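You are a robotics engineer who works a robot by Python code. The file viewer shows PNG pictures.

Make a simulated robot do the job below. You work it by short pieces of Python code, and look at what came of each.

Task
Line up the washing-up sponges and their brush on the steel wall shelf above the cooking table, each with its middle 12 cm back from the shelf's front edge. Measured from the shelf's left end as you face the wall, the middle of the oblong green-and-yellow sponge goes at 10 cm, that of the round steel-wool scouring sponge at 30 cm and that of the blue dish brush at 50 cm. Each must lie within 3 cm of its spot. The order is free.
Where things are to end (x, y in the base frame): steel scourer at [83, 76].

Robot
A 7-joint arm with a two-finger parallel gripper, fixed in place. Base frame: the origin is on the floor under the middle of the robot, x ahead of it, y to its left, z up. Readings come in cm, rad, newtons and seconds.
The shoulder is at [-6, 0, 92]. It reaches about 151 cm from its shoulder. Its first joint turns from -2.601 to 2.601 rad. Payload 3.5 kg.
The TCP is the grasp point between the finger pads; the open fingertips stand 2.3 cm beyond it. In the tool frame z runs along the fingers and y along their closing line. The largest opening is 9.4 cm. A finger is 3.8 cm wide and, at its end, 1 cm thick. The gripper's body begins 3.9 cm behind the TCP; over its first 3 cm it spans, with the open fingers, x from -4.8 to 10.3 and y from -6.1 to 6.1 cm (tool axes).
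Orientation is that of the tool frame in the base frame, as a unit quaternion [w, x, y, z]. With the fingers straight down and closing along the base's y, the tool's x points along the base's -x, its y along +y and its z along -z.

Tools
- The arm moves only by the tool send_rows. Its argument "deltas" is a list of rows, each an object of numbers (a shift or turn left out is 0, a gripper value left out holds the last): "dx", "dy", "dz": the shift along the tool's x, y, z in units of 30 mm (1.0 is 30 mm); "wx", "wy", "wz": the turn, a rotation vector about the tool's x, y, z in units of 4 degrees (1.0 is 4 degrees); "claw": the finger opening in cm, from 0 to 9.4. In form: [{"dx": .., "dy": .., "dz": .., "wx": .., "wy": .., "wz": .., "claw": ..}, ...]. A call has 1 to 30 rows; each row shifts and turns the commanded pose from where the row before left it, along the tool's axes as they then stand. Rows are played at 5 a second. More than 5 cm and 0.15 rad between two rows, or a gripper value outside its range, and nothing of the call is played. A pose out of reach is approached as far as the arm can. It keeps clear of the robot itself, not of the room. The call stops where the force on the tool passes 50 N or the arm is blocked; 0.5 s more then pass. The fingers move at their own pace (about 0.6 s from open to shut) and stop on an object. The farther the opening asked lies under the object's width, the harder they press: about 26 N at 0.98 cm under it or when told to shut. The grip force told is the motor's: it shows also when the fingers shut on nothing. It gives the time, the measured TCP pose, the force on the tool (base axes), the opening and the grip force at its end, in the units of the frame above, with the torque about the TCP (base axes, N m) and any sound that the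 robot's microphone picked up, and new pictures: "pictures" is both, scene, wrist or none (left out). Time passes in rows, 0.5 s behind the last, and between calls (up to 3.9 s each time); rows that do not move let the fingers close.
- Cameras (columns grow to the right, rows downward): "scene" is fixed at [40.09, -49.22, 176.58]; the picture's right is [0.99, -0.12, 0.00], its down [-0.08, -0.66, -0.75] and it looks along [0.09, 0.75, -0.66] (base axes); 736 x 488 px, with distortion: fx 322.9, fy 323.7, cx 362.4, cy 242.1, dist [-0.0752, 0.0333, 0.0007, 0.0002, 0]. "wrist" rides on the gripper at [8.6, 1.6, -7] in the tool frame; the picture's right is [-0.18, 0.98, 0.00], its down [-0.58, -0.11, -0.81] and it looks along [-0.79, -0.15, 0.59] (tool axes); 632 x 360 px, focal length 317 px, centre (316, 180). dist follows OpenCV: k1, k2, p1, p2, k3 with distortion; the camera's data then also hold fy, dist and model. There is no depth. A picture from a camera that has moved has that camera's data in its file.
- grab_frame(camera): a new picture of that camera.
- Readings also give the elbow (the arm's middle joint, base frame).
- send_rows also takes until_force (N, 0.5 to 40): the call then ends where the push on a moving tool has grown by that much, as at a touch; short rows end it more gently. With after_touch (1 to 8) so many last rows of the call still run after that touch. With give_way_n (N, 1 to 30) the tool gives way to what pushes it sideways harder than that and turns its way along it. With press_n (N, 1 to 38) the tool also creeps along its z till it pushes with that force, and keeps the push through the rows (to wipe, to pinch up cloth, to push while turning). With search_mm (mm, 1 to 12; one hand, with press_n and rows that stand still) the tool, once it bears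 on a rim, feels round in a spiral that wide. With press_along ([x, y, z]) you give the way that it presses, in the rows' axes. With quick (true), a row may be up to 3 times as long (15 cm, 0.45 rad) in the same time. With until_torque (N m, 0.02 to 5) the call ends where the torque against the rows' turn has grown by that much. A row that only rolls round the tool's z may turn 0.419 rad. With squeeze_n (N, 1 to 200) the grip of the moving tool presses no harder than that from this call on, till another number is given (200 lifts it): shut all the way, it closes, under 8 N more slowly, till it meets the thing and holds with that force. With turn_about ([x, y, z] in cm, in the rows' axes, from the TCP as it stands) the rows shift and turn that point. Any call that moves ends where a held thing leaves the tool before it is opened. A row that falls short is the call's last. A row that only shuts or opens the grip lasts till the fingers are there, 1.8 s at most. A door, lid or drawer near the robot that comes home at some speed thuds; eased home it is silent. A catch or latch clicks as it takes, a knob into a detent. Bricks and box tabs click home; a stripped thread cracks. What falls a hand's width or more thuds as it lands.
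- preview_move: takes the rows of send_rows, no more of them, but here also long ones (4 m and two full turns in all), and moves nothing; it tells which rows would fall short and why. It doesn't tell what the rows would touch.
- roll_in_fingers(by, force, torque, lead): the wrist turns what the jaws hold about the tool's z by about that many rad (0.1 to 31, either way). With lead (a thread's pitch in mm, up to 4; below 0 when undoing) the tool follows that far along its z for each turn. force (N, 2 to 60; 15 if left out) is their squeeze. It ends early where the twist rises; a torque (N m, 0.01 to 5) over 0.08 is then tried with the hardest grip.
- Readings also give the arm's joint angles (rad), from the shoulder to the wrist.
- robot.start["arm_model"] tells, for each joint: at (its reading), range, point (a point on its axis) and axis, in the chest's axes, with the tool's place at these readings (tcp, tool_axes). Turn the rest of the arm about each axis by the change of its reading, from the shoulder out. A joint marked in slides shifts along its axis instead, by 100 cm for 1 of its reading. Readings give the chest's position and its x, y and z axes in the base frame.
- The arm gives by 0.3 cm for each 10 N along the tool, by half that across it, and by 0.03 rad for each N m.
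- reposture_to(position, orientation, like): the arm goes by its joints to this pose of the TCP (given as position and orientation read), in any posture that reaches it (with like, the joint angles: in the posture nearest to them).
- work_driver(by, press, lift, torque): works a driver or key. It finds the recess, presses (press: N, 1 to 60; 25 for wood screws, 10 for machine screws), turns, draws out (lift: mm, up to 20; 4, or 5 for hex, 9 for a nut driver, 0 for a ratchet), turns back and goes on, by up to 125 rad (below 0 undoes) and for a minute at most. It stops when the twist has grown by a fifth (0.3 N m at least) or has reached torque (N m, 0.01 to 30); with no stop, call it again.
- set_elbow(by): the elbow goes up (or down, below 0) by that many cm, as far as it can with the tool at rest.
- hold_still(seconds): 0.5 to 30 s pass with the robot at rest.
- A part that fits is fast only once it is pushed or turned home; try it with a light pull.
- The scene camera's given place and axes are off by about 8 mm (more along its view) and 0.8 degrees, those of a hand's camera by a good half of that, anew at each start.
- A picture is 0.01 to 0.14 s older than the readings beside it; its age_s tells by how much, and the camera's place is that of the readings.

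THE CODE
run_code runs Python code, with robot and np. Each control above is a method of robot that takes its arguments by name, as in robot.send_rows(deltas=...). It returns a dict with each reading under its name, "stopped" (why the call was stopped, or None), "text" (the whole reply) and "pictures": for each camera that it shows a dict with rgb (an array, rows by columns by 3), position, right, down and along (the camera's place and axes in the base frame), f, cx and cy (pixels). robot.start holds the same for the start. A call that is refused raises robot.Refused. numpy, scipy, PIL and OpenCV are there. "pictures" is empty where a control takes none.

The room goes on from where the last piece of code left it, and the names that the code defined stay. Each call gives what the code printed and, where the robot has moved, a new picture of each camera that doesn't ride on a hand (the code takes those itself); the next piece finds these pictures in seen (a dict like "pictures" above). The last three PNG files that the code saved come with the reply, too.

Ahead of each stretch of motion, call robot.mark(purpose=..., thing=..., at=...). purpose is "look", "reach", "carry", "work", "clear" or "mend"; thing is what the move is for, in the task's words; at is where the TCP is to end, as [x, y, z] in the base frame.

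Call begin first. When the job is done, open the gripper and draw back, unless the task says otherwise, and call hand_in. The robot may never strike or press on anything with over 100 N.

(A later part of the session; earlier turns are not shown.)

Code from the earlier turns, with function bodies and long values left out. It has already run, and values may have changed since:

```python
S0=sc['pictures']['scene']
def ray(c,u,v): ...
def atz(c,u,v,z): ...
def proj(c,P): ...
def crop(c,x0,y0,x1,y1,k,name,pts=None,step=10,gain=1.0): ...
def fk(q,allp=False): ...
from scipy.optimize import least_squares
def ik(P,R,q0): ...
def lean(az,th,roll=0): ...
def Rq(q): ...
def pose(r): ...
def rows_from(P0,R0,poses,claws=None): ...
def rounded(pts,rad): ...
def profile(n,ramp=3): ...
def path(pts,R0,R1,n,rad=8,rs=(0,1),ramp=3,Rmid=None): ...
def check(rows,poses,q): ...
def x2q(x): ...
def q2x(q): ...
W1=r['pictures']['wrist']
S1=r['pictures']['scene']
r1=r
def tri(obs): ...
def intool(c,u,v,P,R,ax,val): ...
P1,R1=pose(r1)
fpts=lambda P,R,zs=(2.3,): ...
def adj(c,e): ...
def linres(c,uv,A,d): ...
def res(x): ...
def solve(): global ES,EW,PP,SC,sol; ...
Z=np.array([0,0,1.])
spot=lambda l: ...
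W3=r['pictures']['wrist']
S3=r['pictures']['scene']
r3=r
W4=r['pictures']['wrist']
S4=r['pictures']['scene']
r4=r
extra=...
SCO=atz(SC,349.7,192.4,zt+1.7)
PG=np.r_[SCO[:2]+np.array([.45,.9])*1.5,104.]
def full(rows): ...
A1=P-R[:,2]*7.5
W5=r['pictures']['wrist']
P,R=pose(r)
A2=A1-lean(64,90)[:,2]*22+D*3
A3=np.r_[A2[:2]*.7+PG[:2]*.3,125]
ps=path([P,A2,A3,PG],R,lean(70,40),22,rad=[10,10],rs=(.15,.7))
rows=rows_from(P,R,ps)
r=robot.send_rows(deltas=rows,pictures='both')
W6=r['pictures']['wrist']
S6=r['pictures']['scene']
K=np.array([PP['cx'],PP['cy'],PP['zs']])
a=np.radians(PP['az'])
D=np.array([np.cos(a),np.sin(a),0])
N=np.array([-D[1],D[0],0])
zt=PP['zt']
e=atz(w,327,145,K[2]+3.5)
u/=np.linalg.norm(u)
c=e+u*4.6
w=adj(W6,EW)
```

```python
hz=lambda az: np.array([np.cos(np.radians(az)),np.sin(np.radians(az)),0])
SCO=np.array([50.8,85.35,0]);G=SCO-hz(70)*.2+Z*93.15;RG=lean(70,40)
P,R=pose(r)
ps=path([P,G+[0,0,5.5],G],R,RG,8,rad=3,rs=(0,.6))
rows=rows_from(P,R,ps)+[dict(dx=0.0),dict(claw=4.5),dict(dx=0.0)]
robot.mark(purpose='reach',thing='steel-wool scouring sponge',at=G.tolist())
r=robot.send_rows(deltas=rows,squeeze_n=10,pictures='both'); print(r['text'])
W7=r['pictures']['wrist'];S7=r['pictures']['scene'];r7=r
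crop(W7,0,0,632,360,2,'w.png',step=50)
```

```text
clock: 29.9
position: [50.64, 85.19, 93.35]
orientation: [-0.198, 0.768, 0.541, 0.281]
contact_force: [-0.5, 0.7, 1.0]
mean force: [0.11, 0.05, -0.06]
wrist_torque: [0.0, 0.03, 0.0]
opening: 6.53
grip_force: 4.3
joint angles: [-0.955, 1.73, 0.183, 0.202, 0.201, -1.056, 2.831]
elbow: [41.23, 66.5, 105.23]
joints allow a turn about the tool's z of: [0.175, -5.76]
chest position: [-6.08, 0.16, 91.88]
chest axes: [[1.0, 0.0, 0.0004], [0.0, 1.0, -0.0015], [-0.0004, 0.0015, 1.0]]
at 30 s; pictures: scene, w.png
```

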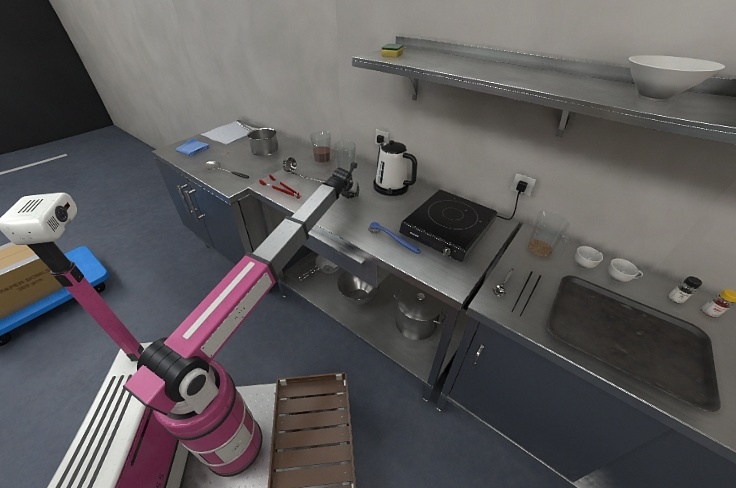

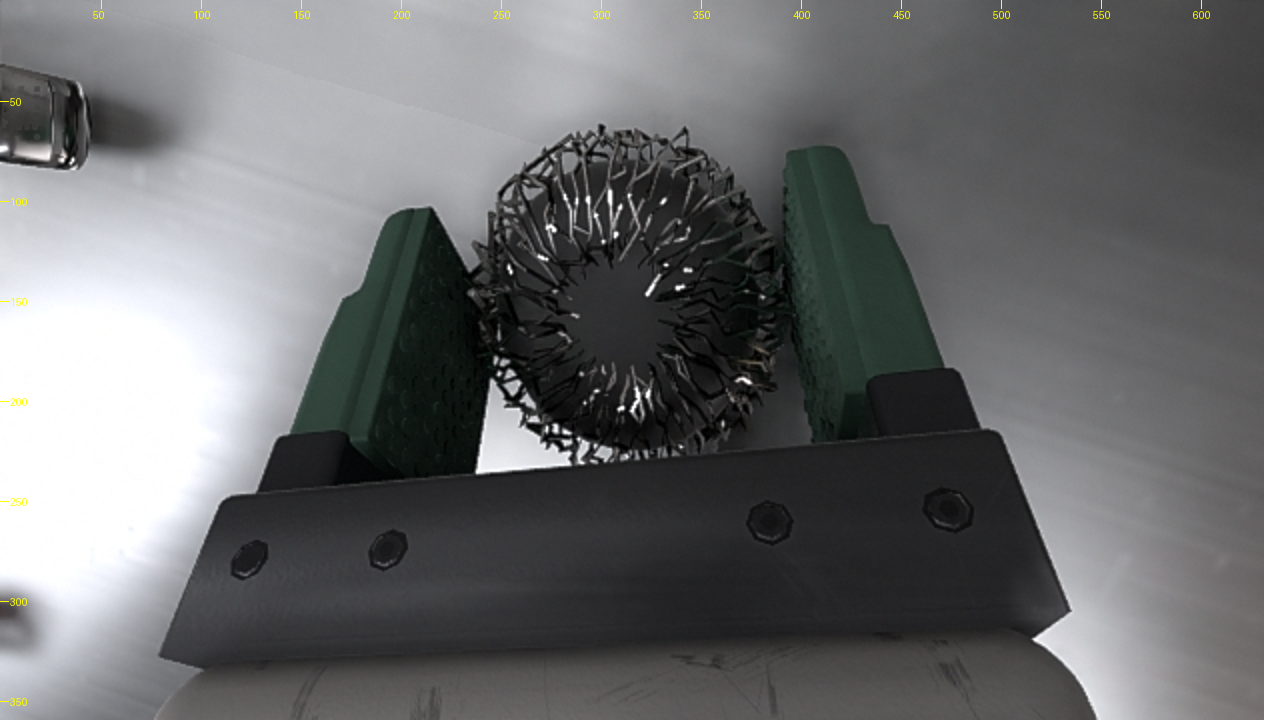

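```python
P,R=pose(r); SP=np.array([82.95,75.8,0]); RH=lean(57,40); H=SP-hz(57)*.2+Z*157
dn=lambda d,n,z: D*d+N*n+Z*z
ps=path([P,P+Z*9,dn(-14,89,128),dn(0,87.5,161),H],R,RH,27,rad=[5,12,11],rs=(.15,.95))
rows=rows_from(P,R,ps); check(rows,ps,r['joint angles'])
print(np.array([[p@N,p[2]] for p,_ in ps]).T)
assert 'every row is in reach' in robot.preview_move(deltas=rows)['text']
robot.mark(purpose='carry',thing='steel-wool scouring sponge',at=(SP+Z*154.4).tolist())
r=robot.send_rows(deltas=rows,pictures='both'); print(r['text'])
W8=r['pictures']['wrist'];S8=r['pictures']['scene'];r8=r
crop(W8,0,0,632,360,2,'w.png',step=50)
crop(S8,370,0,510,100,10,'a.png')
```

```text
max step 3.8810414176721975 0.01201451183957121
min [-0.95  1.74  0.39  0.2  -1.65  2.83] max [-0.67  2.32  0.78  0.22 -1.06  2.89] end [-0.67  2.21  0.78  0.2  -1.53  2.89]
every row is in reach
[[ 96.03  96.03  95.97  95.55  94.76  93.81  92.86  91.9   91.02  90.26
   89.63  89.13  88.76  88.52  88.35  88.19  88.03  87.99  88.86  91.27
   94.79  98.54 102.3  106.05 109.31 111.31 112.06]
 [ 94.13  96.2   99.56 103.36 106.97 110.45 113.93 117.41 120.9  124.42
  127.96 131.51 135.07 138.64 142.21 145.78 149.35 152.9  156.26 158.69
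  159.51 159.2  158.59 157.98 157.45 157.12 157.  ]]
clock: 35.9
position: [82.83, 75.51, 157.0]
orientation: [-0.166, 0.826, 0.447, 0.299]
contact_force: [-0.4, -0.7, -0.6]
wrist_torque: [0.01, -0.01, -0.01]
opening: 4.96
grip_force: 8.1
joint angles: [-0.674, 2.208, 0.382, 0.396, 0.211, -1.536, 2.889]
elbow: [70.52, 61.09, 164.33]
joints allow a turn about the tool's z of: [0.0, -5.76]
chest position: [-6.07, 0.15, 91.88]
chest axes: [[1.0, 0.0, 0.0002], [0.0, 1.0, -0.0013], [-0.0002, 0.0013, 1.0]]
at 36 s; pictures: scene, w.png, a.png
```

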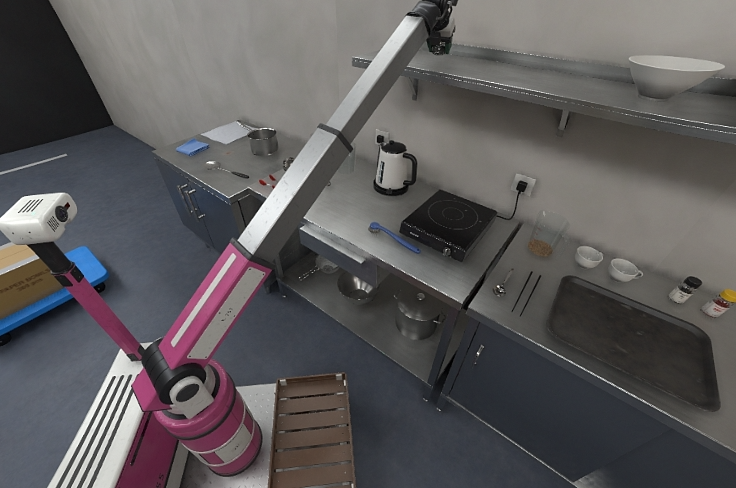

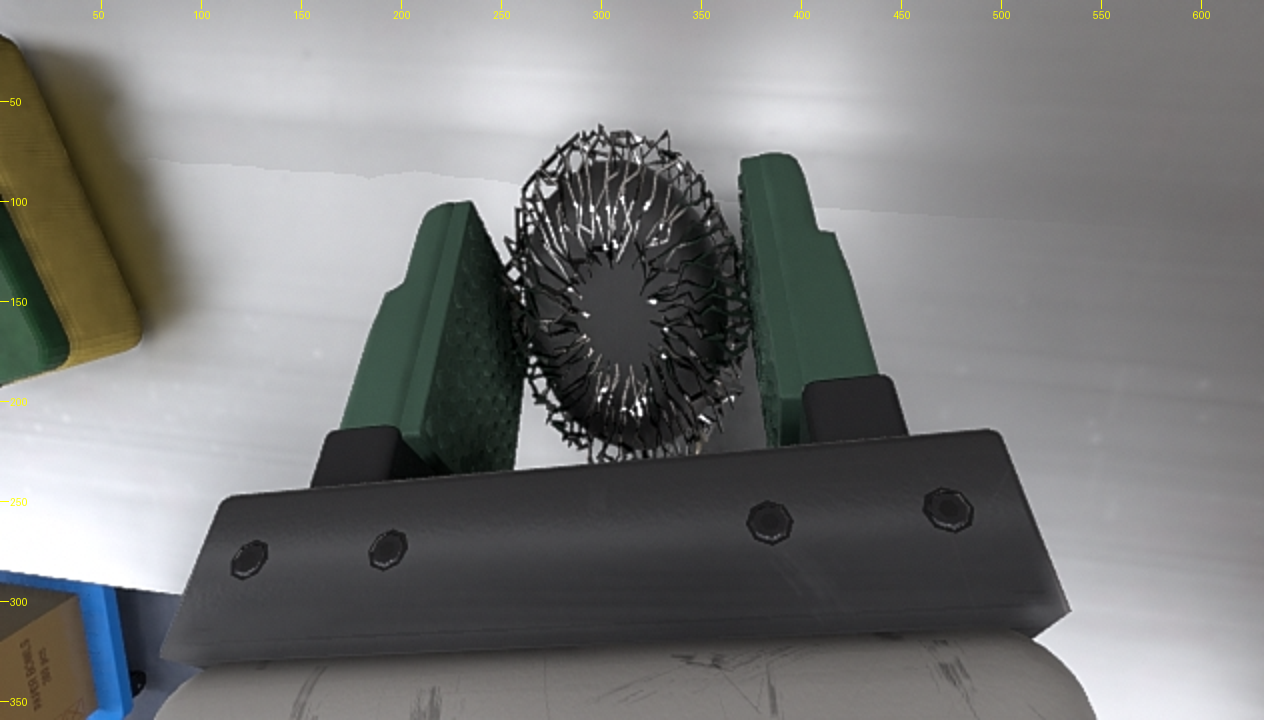

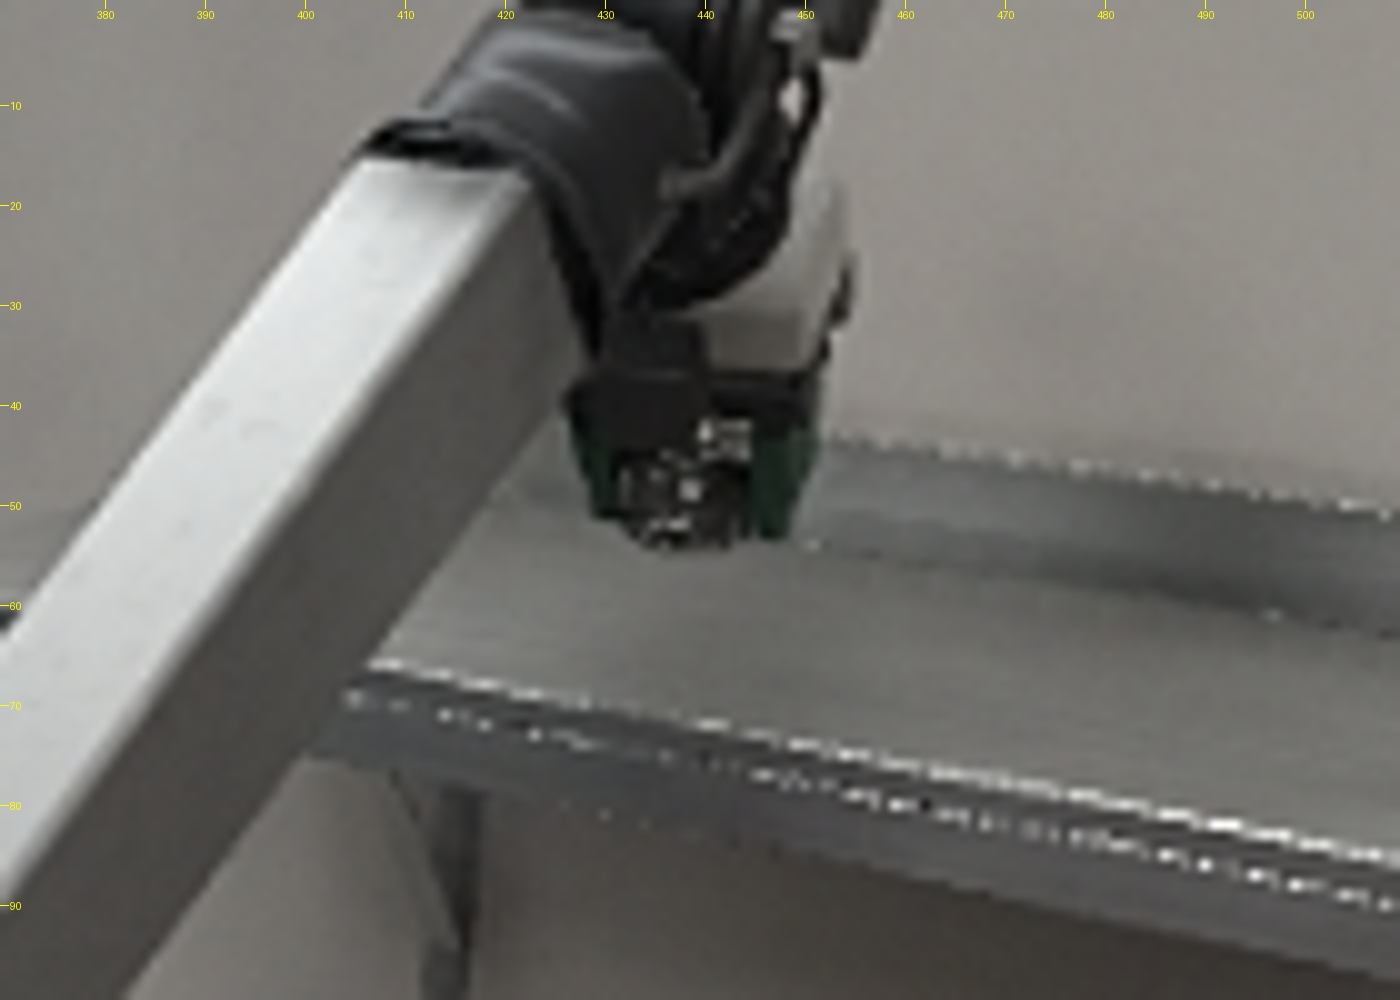

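```python
P,R=pose(r); T=SP-hz(57)*.2+Z*153.8
ps=path([P,T],R,RH,9,ramp=1)
robot.mark(purpose='carry',thing='steel-wool scouring sponge',at=(T+Z*.6).tolist())
r=robot.send_rows(deltas=rows_from(P,R,ps),until_force=2.5,pictures='both'); print(r['text'])
W9=r['pictures']['wrist'];S9=r['pictures']['scene'];r9=r
crop(W9,0,0,632,360,2,'w.png',step=50)
crop(S9,370,0,510,100,10,'a.png')
# brush from scene + first wrist picture
Sm=dict(S0);Sm['rgb']=np.mean([x['rgb'].astype(float) for x in (S0,S1,S3,S4,S6,S7,S8,S9)],0)
crop(Sm,358,210,438,266,16,'b.png',gain=1.4)
print(tri([(adj(W1,EW),634,279),(SC,374,224.7)]))
```

```text
clock: 38.2
position: [82.9, 75.74, 154.32]
orientation: [-0.164, 0.825, 0.448, 0.302]
contact_force: [-0.2, 0.5, 0.2]
wrist_torque: [0.02, 0.0, 0.02]
opening: 4.94
grip_force: 7.8
joint angles: [-0.674, 2.19, 0.374, 0.387, 0.204, -1.513, 2.882]
elbow: [70.66, 61.4, 161.91]
joints allow a turn about the tool's z of: [0.0, -5.76]
chest position: [-6.07, 0.15, 91.88]
chest axes: [[1.0, 0.0, 0.0002], [0.0, 1.0, -0.0013], [-0.0002, 0.0013, 1.0]]
stopped in row 9: the force on the tool changed by as much as was asked; the commanded pose now lies on the row's line, as far along as the tool got
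(array([58.76, 57.2 , 92.99]), [array([ 1.8, -0.2]), array([-0.2,  0.1])])
at 38 s; pictures: scene, w.png, a.png, b.png
```

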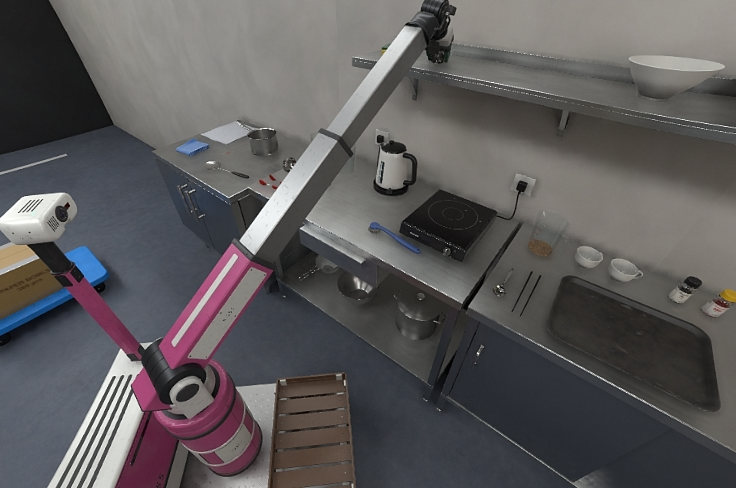

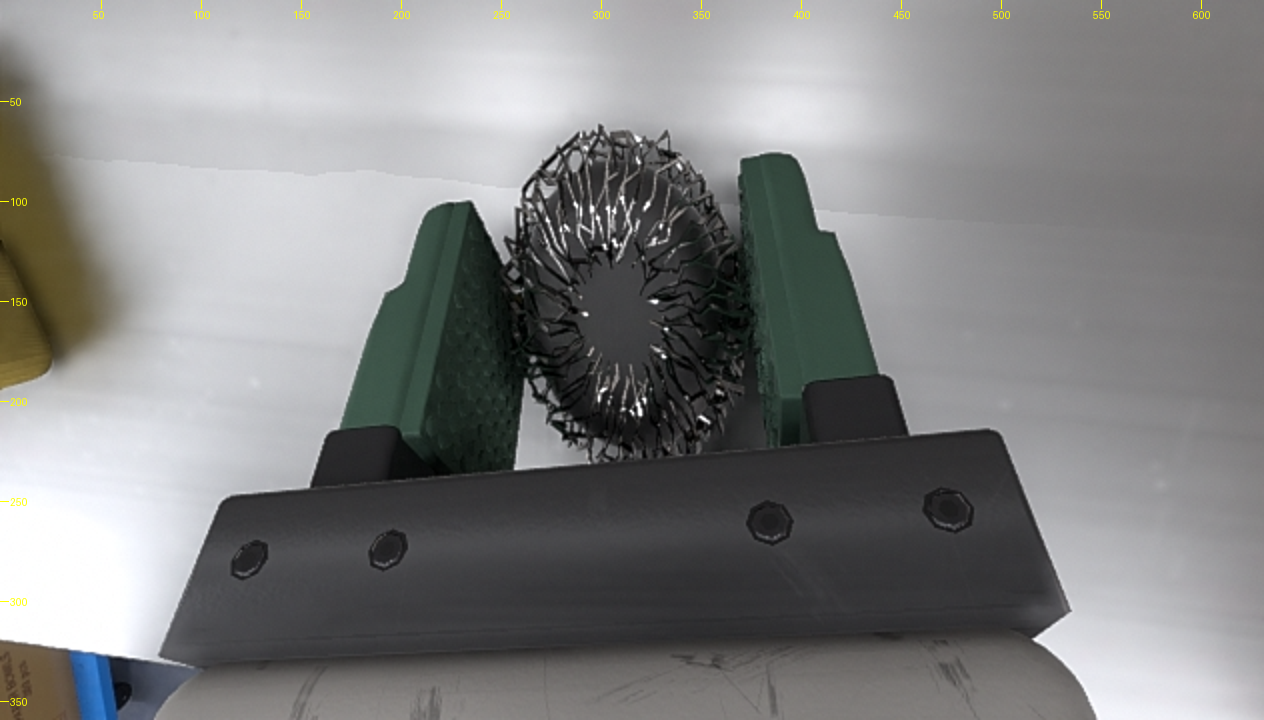

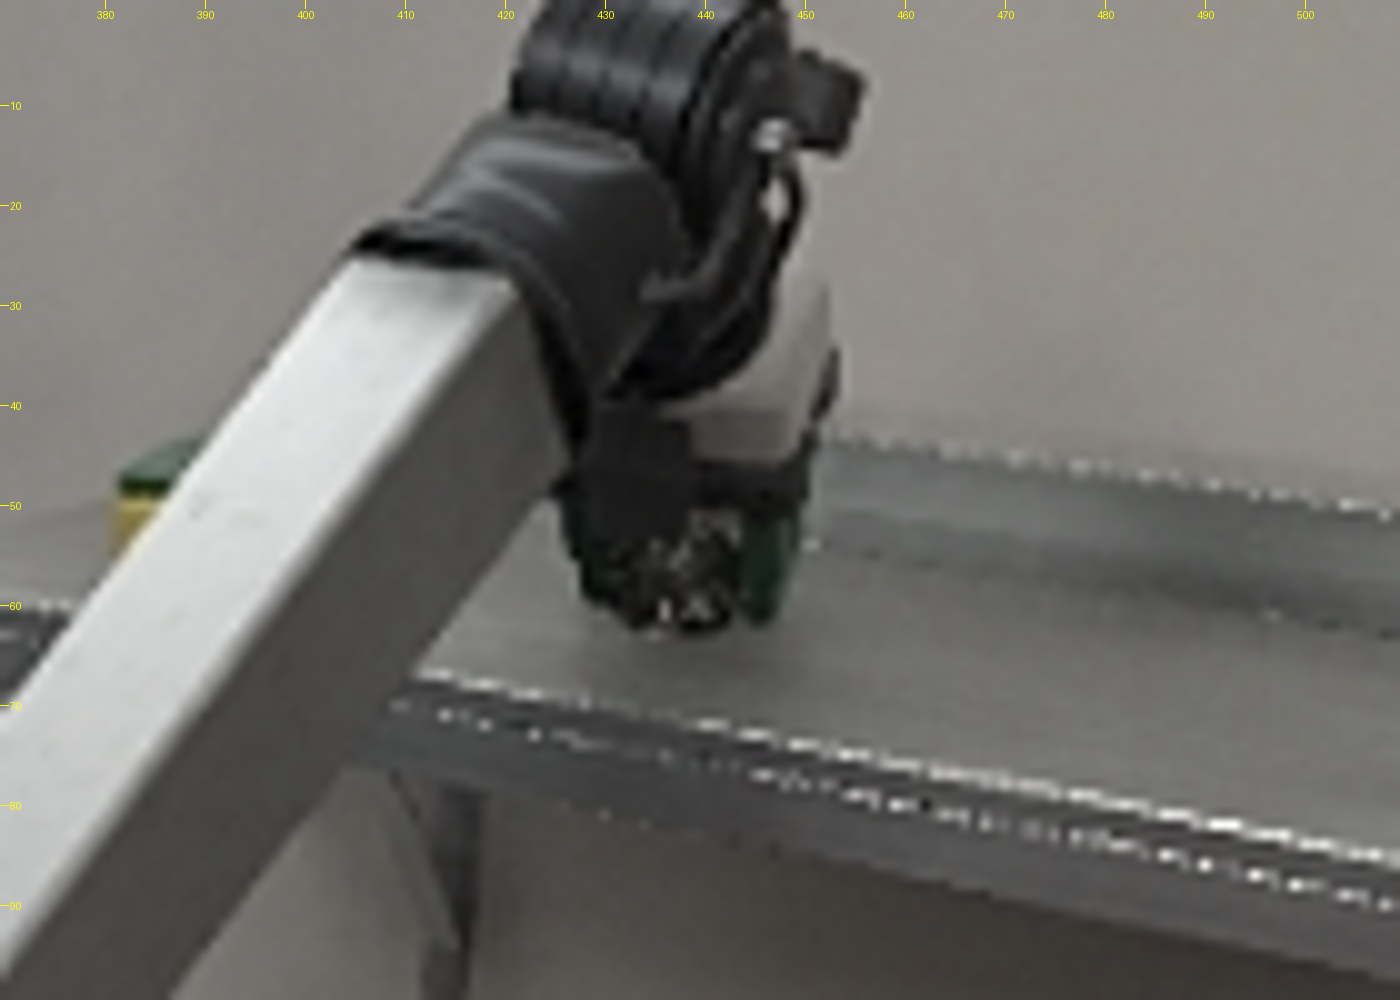

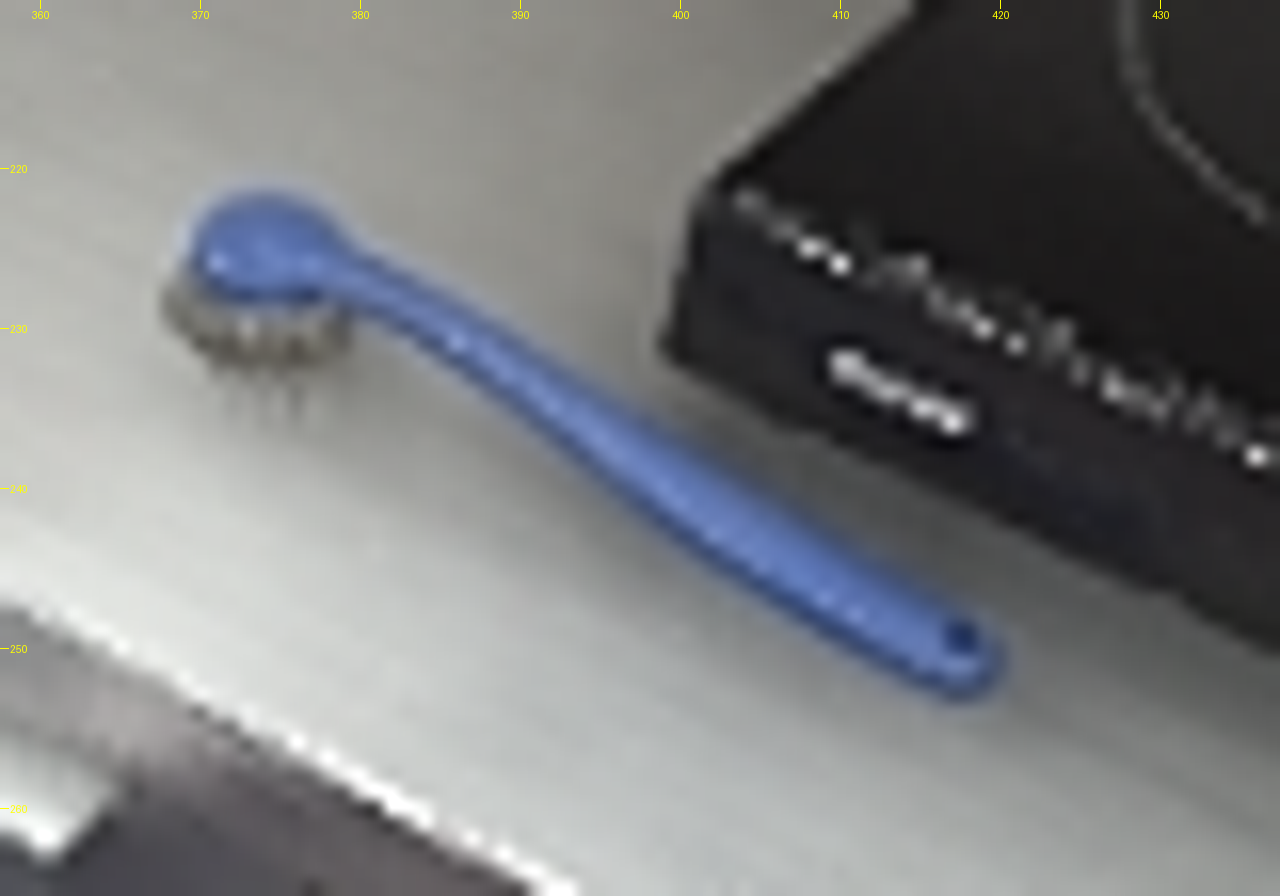

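```python
def tcam(c,rr):
    P,R=pose(rr);d=dict(c);d['position']=R.T@(c['position']-P)
    for k in('right','down','along'):d[k]=R.T@c[k]
    return d
print('box',tri([(tcam(SC,r1),328,186.4),(tcam(SC,r4),387,45.3),(tcam(SC,r3),388,35.3),(tcam(SC,r9),433,53.5)]))
print('rail',tri([(tcam(SC,r1),336,183.2),(tcam(SC,r4),395,42.3),(tcam(SC,r3),396,31.4),(tcam(SC,r9),441,50.3)]))
for rr,uv in [(r1,(328,186.4)),(r4,(387,45.3)),(r3,(388,35.3)),(r1,(336,183.2)),(r4,(395,42.3)),(r3,(396,31.4))]:
    P_,R_=pose(rr);print(uv,[intool(SC,*uv,P_,R_,2,z) for z in(-3.9,-6.9,-10)])
print('railwidth',[intool(adj(W1,EW),*uv,P1,R1,2,-3.9) for uv in [(111,248),(498,214)]])
hd=np.array([58.76,57.2,93.]);tl=atz(SC,419.8,251.8,zt+.7);u=(tl-hd);u[2]=0;L=np.linalg.norm(u);u/=L;v=np.array([-u[1],u[0],0]);print(tl,L,np.degrees(np.arctan2(u[1],u[0])))
for p in [(380,226.7),(385,229.7),(390,233),(395,236.5),(400,240),(405,243.3),(410,246.5),(415,249.3)]:
    d_=ray(SC,*p);q=SC['position']+d_*((hd-SC['position'])@v)/(d_@v);print(p,round((q-hd)@u,1),q)
b=atz(SC,399,231.5,zt+.8)
print('hob corner',b,(b-hd)@u,(b-hd)@v,[ (h,proj(SC,b+Z*h)[0]) for h in (4,5,6)])
b2=atz(SC,437,250,zt+.8);print((b2-hd)@u,(b2-hd)@v)
```

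```text
box (array([-4.28, -0.34, -3.97]), [array([ 0., -0.]), array([0. , 0.1]), array([ 0.1, -0.2]), array([-0.2,  0.1])])
rail (array([-2.66,  2.37, -4.06]), [array([-1.2,  0.1]), array([ 0.1, -0.3]), array([0.4, 0.3]), array([ 1., -0.])])
(328, 186.4) [array([-4.26, -0.36, -3.9 ]), array([-5.53,  0.41, -6.9 ]), array([ -6.84,   1.2 , -10.  ])]
(387, 45.3) [array([-4.16, -0.39, -3.9 ]), array([-6.75,  0.68, -6.9 ]), array([ -9.43,   1.79, -10.  ])]
(388, 35.3) [array([-4.31, -0.38, -3.9 ]), array([-7.03,  0.71, -6.9 ]), array([ -9.84,   1.83, -10.  ])]
(336, 183.2) [array([-2.5 ,  2.85, -3.9 ]), array([-3.81,  3.54, -6.9 ]), array([ -5.17,   4.26, -10.  ])]
(395, 42.3) [array([-2.65,  2.3 , -3.9 ]), array([-5.28,  3.29, -6.9 ]), array([ -8.01,   4.32, -10.  ])]
(396, 31.4) [array([-2.41,  2.16, -3.9 ]), array([-5.19,  3.18, -6.9 ]), array([ -8.06,   4.22, -10.  ])]
railwidth [array([ 2.69, -4.4 , -3.9 ]), array([ 2.66,  4.55, -3.9 ])]
[74.88 41.39 90.48] 22.57942601048748 -44.43410630303126
(380, 226.7) 3.2 [61.03 54.98 93.54]
(385, 229.7) 5.7 [62.84 53.2  93.21]
(390, 233) 8.2 [64.64 51.43 92.74]
(395, 236.5) 10.7 [66.42 49.69 92.17]
(400, 240) 13.2 [68.19 47.96 91.61]
(405, 243.3) 15.6 [69.92 46.26 91.16]
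(410, 246.5) 18.0 [71.63 44.58 90.76]
(415, 249.3) 20.4 [73.31 42.94 90.57]
hob corner [69.21 54.57 90.58] 9.29784585854316 5.437408391794984 [(4, array([399.76, 223.97])), (5, array([399.96, 222.05])), (6, array([400.15, 220.11]))]
27.49861727754081 5.047378620799425
at 38 s; pictures: none, as the robot has not moved
```

```python
P,R=pose(r);x0=q2x(r['joint angles'])
GB=hd+u*5.5;GB[2]=94.5;PG=GB+Z*9;RB=lean(-44.4,40)
x1,_=ik(PG,RB,[-.75,1.8,.3,-.6,-1.66,-1.68]);print(x1)
A1=P-R[:,2]*7.5;A2=dn(4,90,160)
def jposes(pts,xa,wb,n,rad,rs=(0,1),ramp=3,rs2=None):
    # positions on the path, wrist joints blended from xa to wb
    ps=path(pts,np.eye(3),np.eye(3),n,rad=rad,ramp=ramp);out=[];y=xa[:3].copy()
    for (p,_),t in zip(ps,profile(n,ramp)):
        k=np.clip((t-rs[0])/(rs[1]-rs[0]),0,1);w=xa[3:]+(np.array(wb)-xa[3:])*k
        y=least_squares(lambda y:fk(x2q(np.r_[y,w]))[0]-p,y).x;out.append((p,fk(x2q(np.r_[y,w]))[1]))
    return out,np.r_[y,w]
psA,xm=jposes([P,A1,A2],x0,[.05,-1.6,2.0],12,4,rs=(.3,1),ramp=2)
psB,xe=jposes([A2,dn(5,85.5,150),PG],xm,x1[3:],30,6,ramp=2)
rowsA=rows_from(P,R,psA);check(rowsA,psA,r['joint angles'])
rowsB=rows_from(*psA[-1],psB)
print('B step',max(np.radians(4)*np.linalg.norm([q['wx'],q['wy'],q['wz']]) for q in rowsB))
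sub=psA[1::2]+psB[1::2];print(robot.preview_move(deltas=rows_from(P,R,sub))['text'])
body=np.array([[x,y,z] for x in(-4.8,11) for y in(-6.1,6.1) for z in(-3.9,-11)]+[[x,y,2.3] for x in(-1.9,1.9) for y in(-5.7,5.7)])
def shelfgap(p,R):
    Q=p+body@R.T;a=np.maximum(K@N-Q@N,0);b=np.maximum(np.maximum(Q[:,2]-K[2],K[2]-4.5-Q[:,2]),0);return np.hypot(a,b).min()
print(np.array([shelfgap(*q) for q in psA+psB]))
```

```text
[-0.79  1.85  0.36 -0.72 -1.78 -1.76]
max step 2.403355415411042 0.1304202840305255
min [-0.69  2.19  0.62  0.05 -1.6   2.  ] max [-0.66  2.34  0.76  0.2  -1.51  2.88] end [-0.69  2.34  0.62  0.05 -1.6   2.  ]
every row is in reach
B step 0.15066762689310165
every row is in reach
[ 1.01  2.45  4.18  5.41  5.45  5.    5.06  6.41  7.97  9.85 11.26 11.65
 11.34 10.52  9.35  8.42  7.95  8.02  8.2   8.47  8.74  9.52 10.54 10.69
 11.55 13.04 14.76 16.01 16.95 16.73 16.96 17.66 18.86 20.49 22.52 24.85
 27.05 26.95 27.31 28.2  29.32 29.83]
at 38 s; pictures: scene
```

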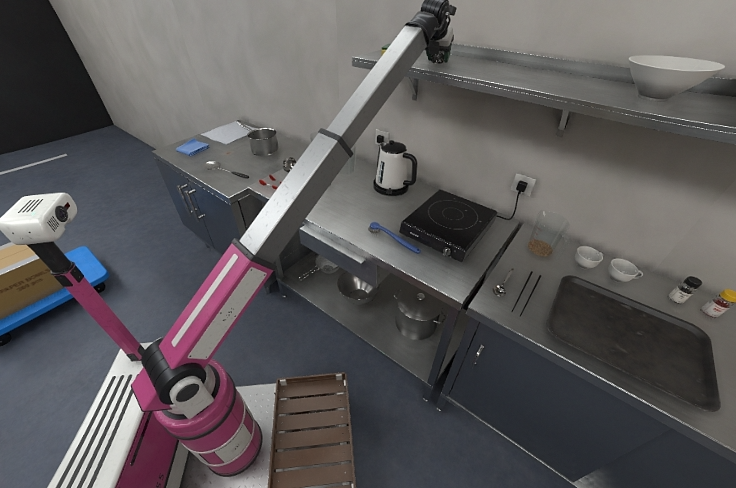

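```python
psA,xm=jposes([P,A1,A2],x0,[.05,-1.6,1.92],12,4,rs=(.3,1),ramp=2)
rowsA=[dict(claw=9.4)]+rows_from(P,R,psA)
robot.mark(purpose='clear',thing='steel-wool scouring sponge',at=A2.tolist())
r=robot.send_rows(deltas=rowsA,pictures='wrist'); print(r['text']);W10=r['pictures']['wrist']
assert r['stopped'] is None
P,R=pose(r)
psB,xe=jposes([P,dn(5,85.5,150),PG],q2x(r['joint angles']),x1[3:],30,6,ramp=2)
rowsB=rows_from(P,R,psB,[None]*12+[4.5]+[None]*17)
robot.mark(purpose='reach',thing='blue dish brush',at=PG.tolist())
r=robot.send_rows(deltas=rowsB,pictures='both'); print(r['text'])
W11=r['pictures']['wrist'];S11=r['pictures']['scene'];r11=r
crop(W11,0,0,632,360,2,'w.png',step=50,pts=proj(adj(W11,EW),[hd,[61.03,54.98,93.54],[62.84,53.2,93.21],[64.64,51.43,92.74],[66.42,49.69,92.17],b,b+Z*5]))
crop(S11,340,10,520,110,8,'a.png')
```

```text
clock: 41.6
position: [66.36, 60.9, 160.15]
orientation: [0.073, 0.53, 0.767, 0.354]
contact_force: [-0.6, 0.2, -0.7]
wrist_torque: [-0.01, -0.02, 0.01]
opening: 9.37
grip_force: 0.0
joint angles: [-0.689, 2.344, 0.302, 0.316, 0.049, -1.604, 1.918]
elbow: [52.49, 48.12, 166.03]
joints allow a turn about the tool's z of: [1.047, -4.887]
chest position: [-6.08, 0.13, 91.88]
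chest axes: [[1.0, 0.0, 0.0003], [0.0, 1.0, -0.0011], [-0.0003, 0.0011, 1.0]]
clock: 48.0
position: [63.15, 53.12, 103.44]
orientation: [0.132, 0.868, -0.356, 0.319]
contact_force: [0.6, 0.4, -0.3]
wrist_torque: [0.03, -0.01, 0.01]
opening: 4.57
grip_force: 0.1
joint angles: [-0.782, 1.85, 0.173, 0.185, -0.723, -1.775, -1.761]
elbow: [48.48, 54.14, 113.88]
joints allow a turn about the tool's z of: [4.712, -1.222]
chest position: [-6.08, 0.14, 91.88]
chest axes: [[1.0, 0.0, 0.0003], [0.0, 1.0, -0.0012], [-0.0003, 0.0012, 1.0]]
at 48 s; pictures: scene, w.png, a.png
```

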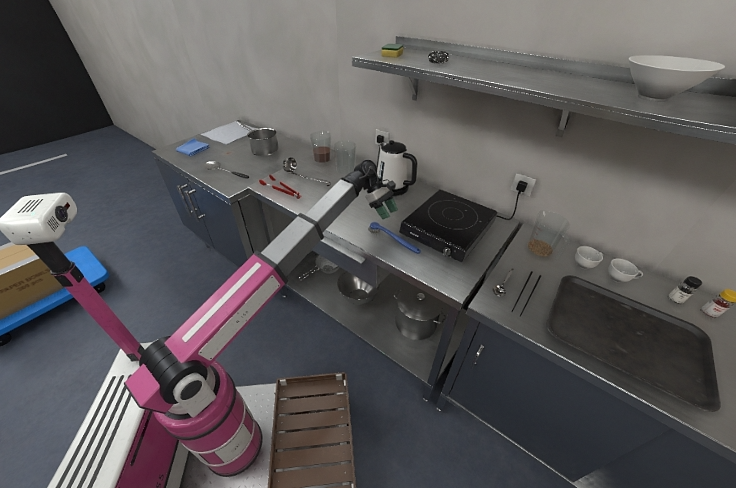

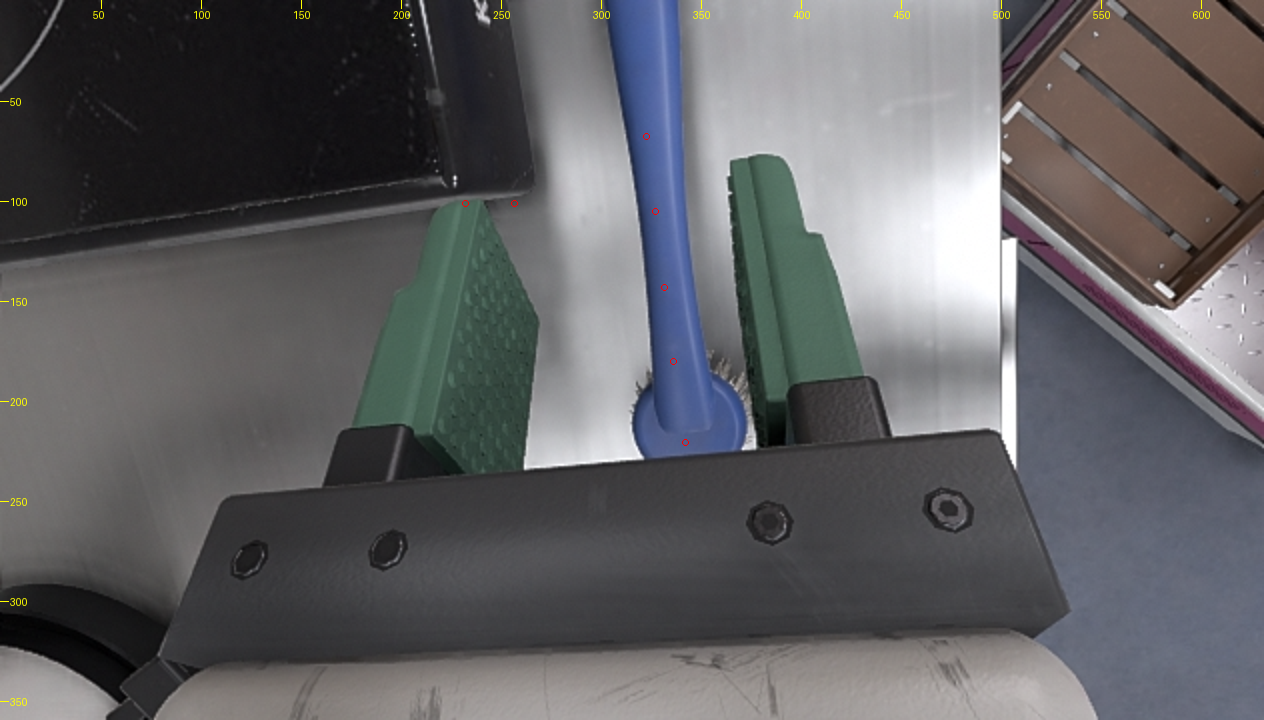

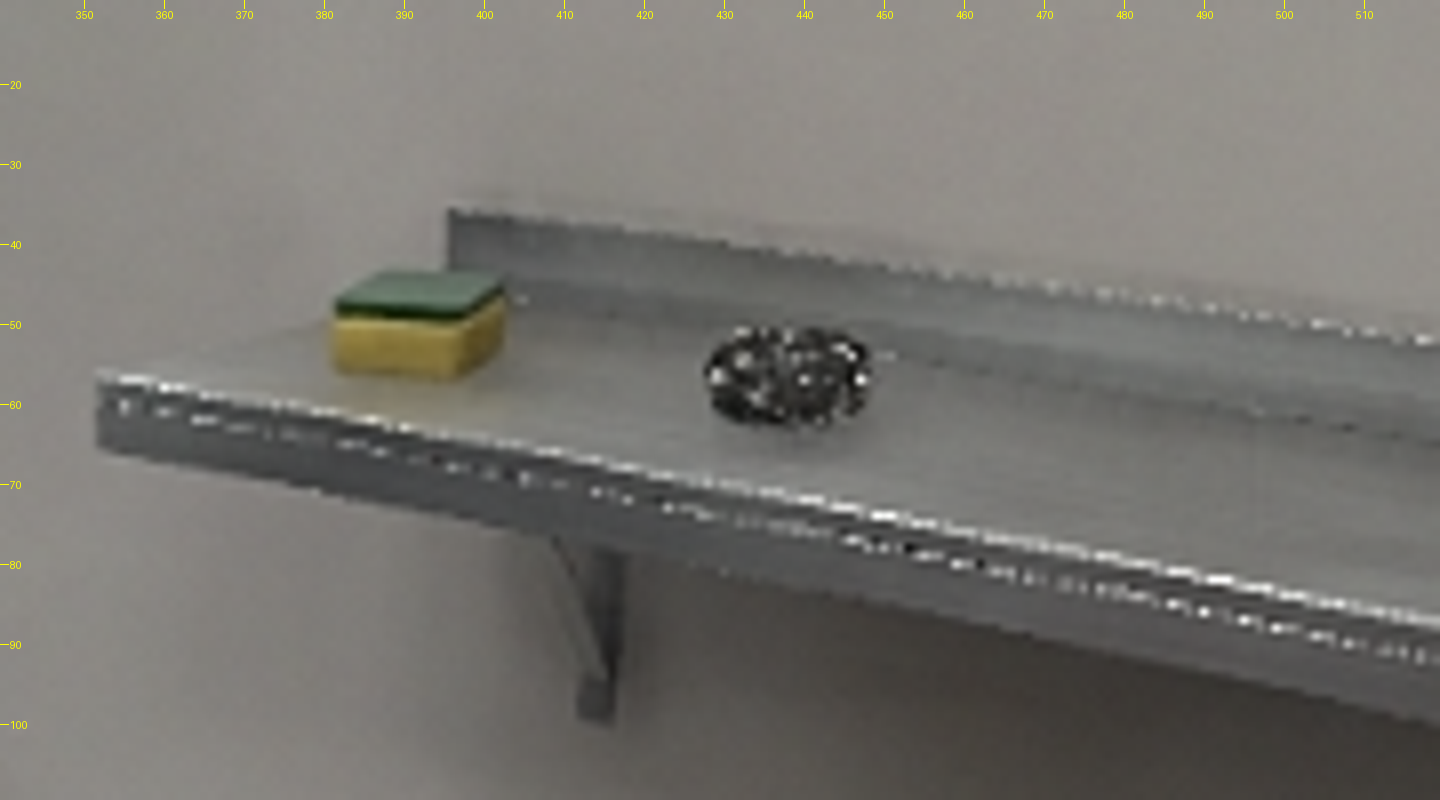

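```python
w=adj(W11,EW);a_=W11['rgb'].astype(int);m=(a_[...,2]-a_[...,0]>35);m[:,:290]=0;m[:,380:]=0
cl=[(np.where(m[y])[0].mean(),y,m[y].sum()) for y in (5,30,60,90,120,150,175,205,212,220)];print(cl)
print('table edge',[atz(w,*p,zt)@N for p in [(499,5),(500,100),(500.5,200)]],PP['ne'])
print('head',tri([(w,344,212.5),(SC,374,224.9),(adj(W1,EW),634,279)]))
sp=np.array([(374,224.3),(380,226.7),(385,229.7),(390,233),(395,236.5),(400,240),(405,243.3),(410,246.5),(415,249.3)])
from scipy.optimize import brentq
AX=[]
for x,y,wd in cl[:7]:
    def f(z):
        q=proj(SC,atz(w,x,y,z))[0];return q[1]-np.interp(q[0],sp[:,0],sp[:,1])
    z=brentq(f,86,99);q=atz(w,x,y,z);AX.append(q);print(q,'width',np.linalg.norm(atz(w,x-wd/2,y,z)-atz(w,x+wd/2,y,z)).round(2))
AX=np.array(AX);dd=AX[0]-AX[-1];print(np.degrees(np.arctan2(dd[1],dd[0])))
print('hob',atz(w,266,93,zt+.8),(atz(w,266,93,zt+.8)-hd)@u,(atz(w,266,93,zt+.8)-hd)@v)
```

```text
[(np.float64(321.5), 5, np.int64(36)), (np.float64(324.0), 30, np.int64(33)), (np.float64(326.5), 60, np.int64(28)), (np.float64(330.0), 90, np.int64(25)), (np.float64(333.0), 120, np.int64(23)), (np.float64(336.5), 150, np.int64(24)), (np.float64(339.5), 175, np.int64(26)), (np.float64(345.0), 205, np.int64(55)), (np.float64(344.5), 212, np.int64(56)), (np.float64(344.5), 220, np.int64(54))]
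table edge [np.float64(69.95877964855974), np.float64(69.91878534531246), np.float64(69.91060038983478)] 69.82937013026309
head (array([58.88, 56.92, 92.84]), [array([-0.5,  3.7]), array([0.2, 0.6]), array([2.5, 1.2])])
[68.93 46.63 91.79] width 2.38
[67.81 47.77 92.06] width 2.19
[66.48 49.16 92.43] width 1.86
[65.09 50.53 92.88] width 1.66
[63.72 51.92 93.23] width 1.53
[62.31 53.31 93.56] width 1.61
[61.11 54.49 93.77] width 1.75
-45.146848819031696
hob [68.99 53.64 90.58] 9.791715632024793 4.620567617992553
at 48 s; pictures: none, as the robot has not moved
```

```python
G=np.array([62.9,52.7,94.6]);RB=lean(-45.1,40)
P,R=pose(r)
ps=path([P,G+[0,0,5],G],R,RB,8,rad=3,rs=(0,.6))
rows=rows_from(P,R,ps)+[dict(dx=0.0),dict(claw=0.0),dict(dx=0.0)]
robot.mark(purpose='reach',thing='blue dish brush',at=G.tolist())
r=robot.send_rows(deltas=rows,squeeze_n=22,pictures='both'); print(r['text'])
W12=r['pictures']['wrist'];S12=r['pictures']['scene'];r12=r
crop(W12,0,0,632,360,2,'w.png',step=50)
crop(S12,330,170,450,270,10,'a.png',gain=1.3)
```

```text
clock: 51.6
position: [62.93, 52.6, 94.46]
orientation: [0.131, 0.868, -0.361, 0.315]
contact_force: [-0.3, -0.4, -0.7]
mean force: [0.27, -0.06, 0.29]
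wrist_torque: [0.01, 0.01, 0.0]
opening: 1.67
grip_force: 21.4
joint angles: [-0.778, 1.752, 0.162, 0.173, -0.703, -1.709, -1.689]
elbow: [48.06, 53.3, 106.15]
joints allow a turn about the tool's z of: [4.712, -1.222]
chest position: [-6.08, 0.14, 91.88]
chest axes: [[1.0, 0.0, 0.0003], [0.0, 1.0, -0.0012], [-0.0003, 0.0012, 1.0]]
at 52 s; pictures: scene, w.png, a.png
```

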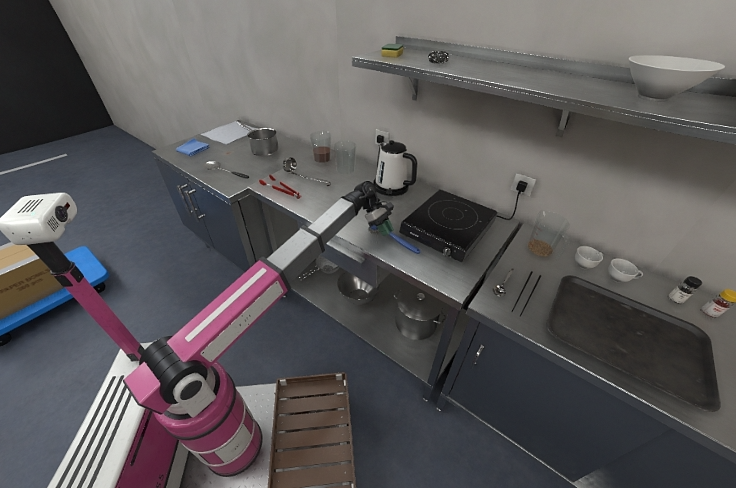

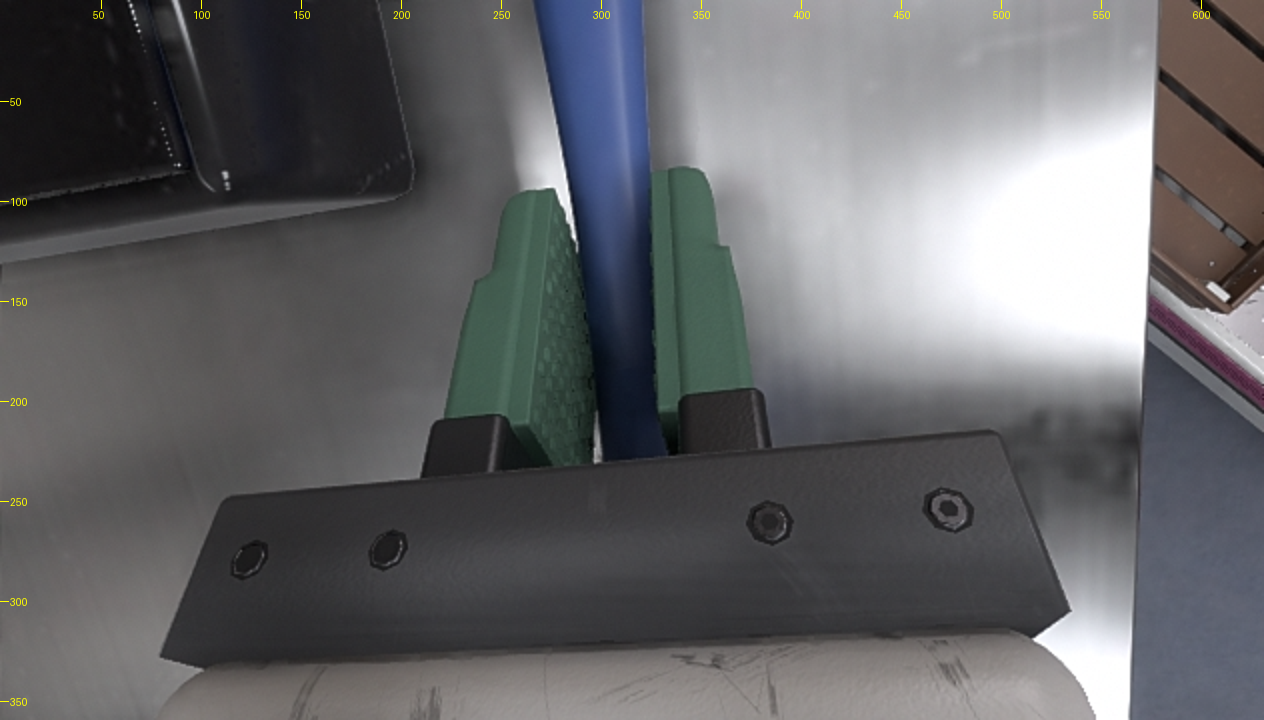

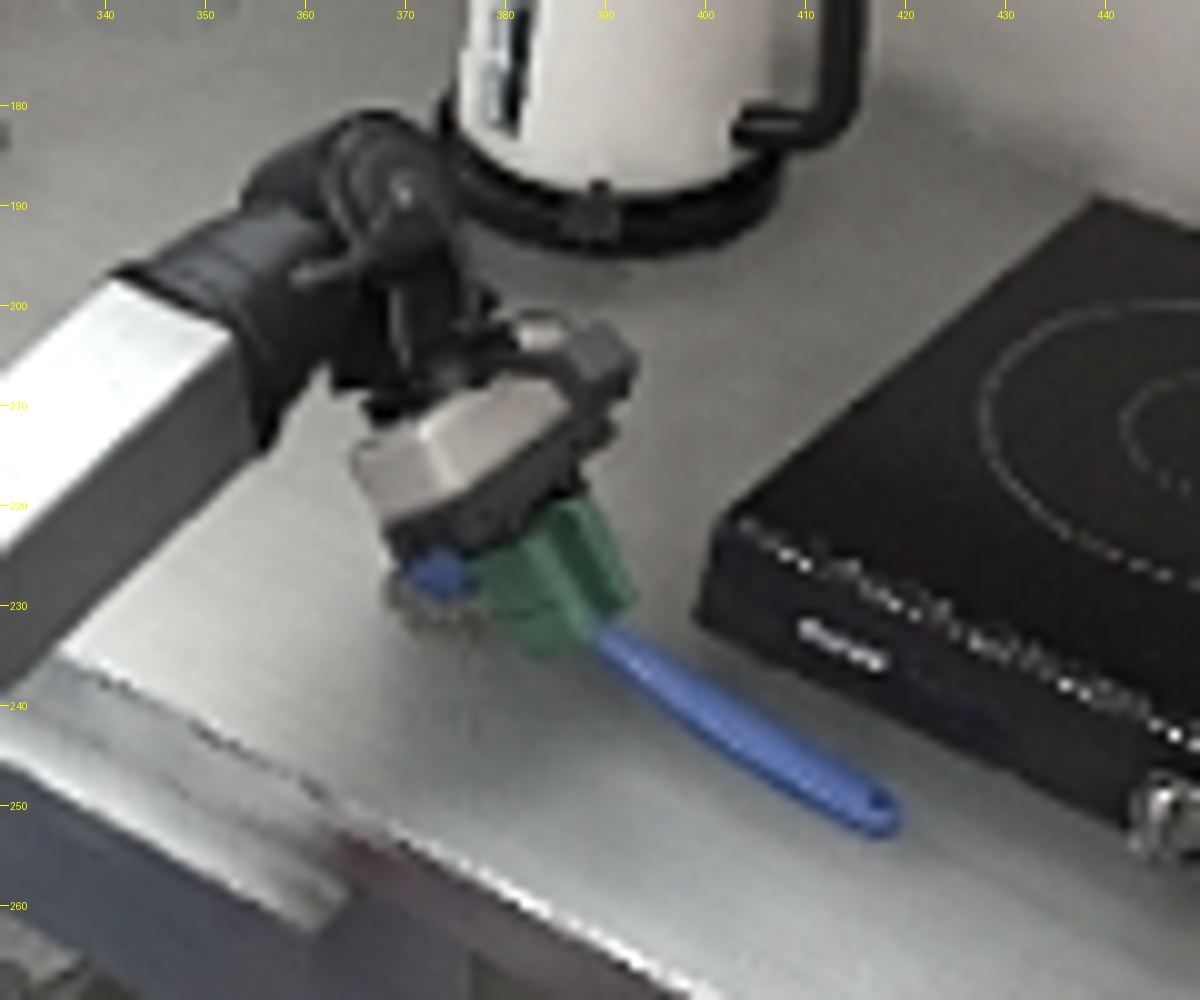

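```python
P,R=pose(r);AZ=-7;SB=SP+20*D;TB=SB-hz(AZ)*4.2;RH=lean(AZ,40);H=TB+Z*157.3
ps=path([P,P+Z*12,dn(16,83,161.5),H],R,RH,26,rad=[5,10],rs=(.12,.75))
rows=rows_from(P,R,ps); check(rows,ps,r['joint angles'])
bl=np.array([R.T@(np.array(q)-P) for q in [(74.6,40.9,89.8),(59,56.7,89.8)]])
print(np.array([[(p+R_@bl[0])@N,(p+R_@bl[0])[2]] for p,R_ in ps]).T,K@N,K[2])
print([((H+RH@q-K)@D,(H+RH@q-K)@N) for q in bl],SB,(SB-K)@D,(SB-K)@N)
```

```text
max step 3.9274825837351988 0.0455731705600971
min [-0.78  1.76  0.34 -0.72 -1.8  -2.6 ] max [-0.62  2.33  0.8  -0.45 -1.64 -1.7 ] end [-0.62  2.2   0.8  -0.45 -1.64 -2.56]
every row is in reach
[[ 81.69  81.69  81.69  81.7   82.36  83.2   84.04  84.88  85.71  86.53
   87.34  88.15  88.94  89.72  90.48  91.23  92.34  94.78  98.6  102.41
  106.21 110.01 113.8  117.09 119.12 119.88]
 [ 90.59  92.68  96.08 100.01 103.93 107.81 111.69 115.57 119.45 123.33
  127.21 131.09 134.97 138.85 142.73 146.61 150.44 153.74 155.39 155.41
  154.82 154.23 153.63 153.11 152.79 152.67]] 100.03505922338294 150.86342614413167
[(np.float64(59.513155965058964), np.float64(19.84344631986575)), (np.float64(41.979159426003974), np.float64(6.221508033874799))] [97.08 61.65  0.  ] 49.81584661298655 12.221964796322972
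at 52 s; pictures: scene
```

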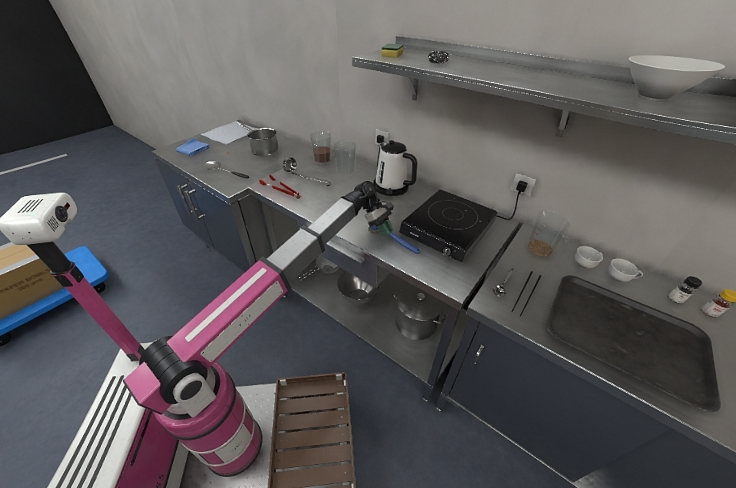

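```python
AZ=-4;SB=K+50*D+12.1*N;SB[2]=0;TB=SB-hz(AZ)*4.2;RH=lean(AZ,40);H=TB+Z*157.6
ps=path([P,P+Z*12,dn(16,82,162),H],R,RH,26,rad=[5,10],rs=(.12,.78))
rows=rows_from(P,R,ps); check(rows,ps,r['joint angles'])
assert 'every row is in reach' in robot.preview_move(deltas=rows)['text']
robot.mark(purpose='carry',thing='blue dish brush',at=(TB+Z*155.5).tolist())
r=robot.send_rows(deltas=rows,pictures='both'); print(r['text'])
W13=r['pictures']['wrist'];S13=r['pictures']['scene'];r13=r
crop(W13,0,0,632,360,2,'w.png',step=50)
P,R=pose(r)
crop(S13,410,0,570,110,9,'a.png',pts=proj(SC,[P+R@q for q in bl]))
```

```text
max step 3.978073675745221 0.046921181744687866
min [-0.78  1.76  0.34 -0.72 -1.8  -2.64] max [-0.62  2.34  0.8  -0.42 -1.62 -1.7 ] end [-0.62  2.2   0.8  -0.42 -1.62 -2.6 ]
every row is in reach
clock: 57.3
position: [92.59, 61.82, 157.9]
orientation: [0.009, 0.939, -0.034, 0.342]
contact_force: [-0.2, 0.3, -1.7]
wrist_torque: [0.01, -0.01, -0.01]
opening: 1.67
grip_force: 21.1
joint angles: [-0.618, 2.206, 0.393, 0.401, -0.415, -1.621, -2.601]
elbow: [74.95, 57.92, 165.14]
joints allow a turn about the tool's z of: [5.585, -0.349]
chest position: [-6.06, 0.15, 91.88]
chest axes: [[1.0, 0.0, 0.0001], [0.0, 1.0, -0.0013], [-0.0001, 0.0013, 1.0]]
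at 57 s; pictures: scene, w.png, a.png
```

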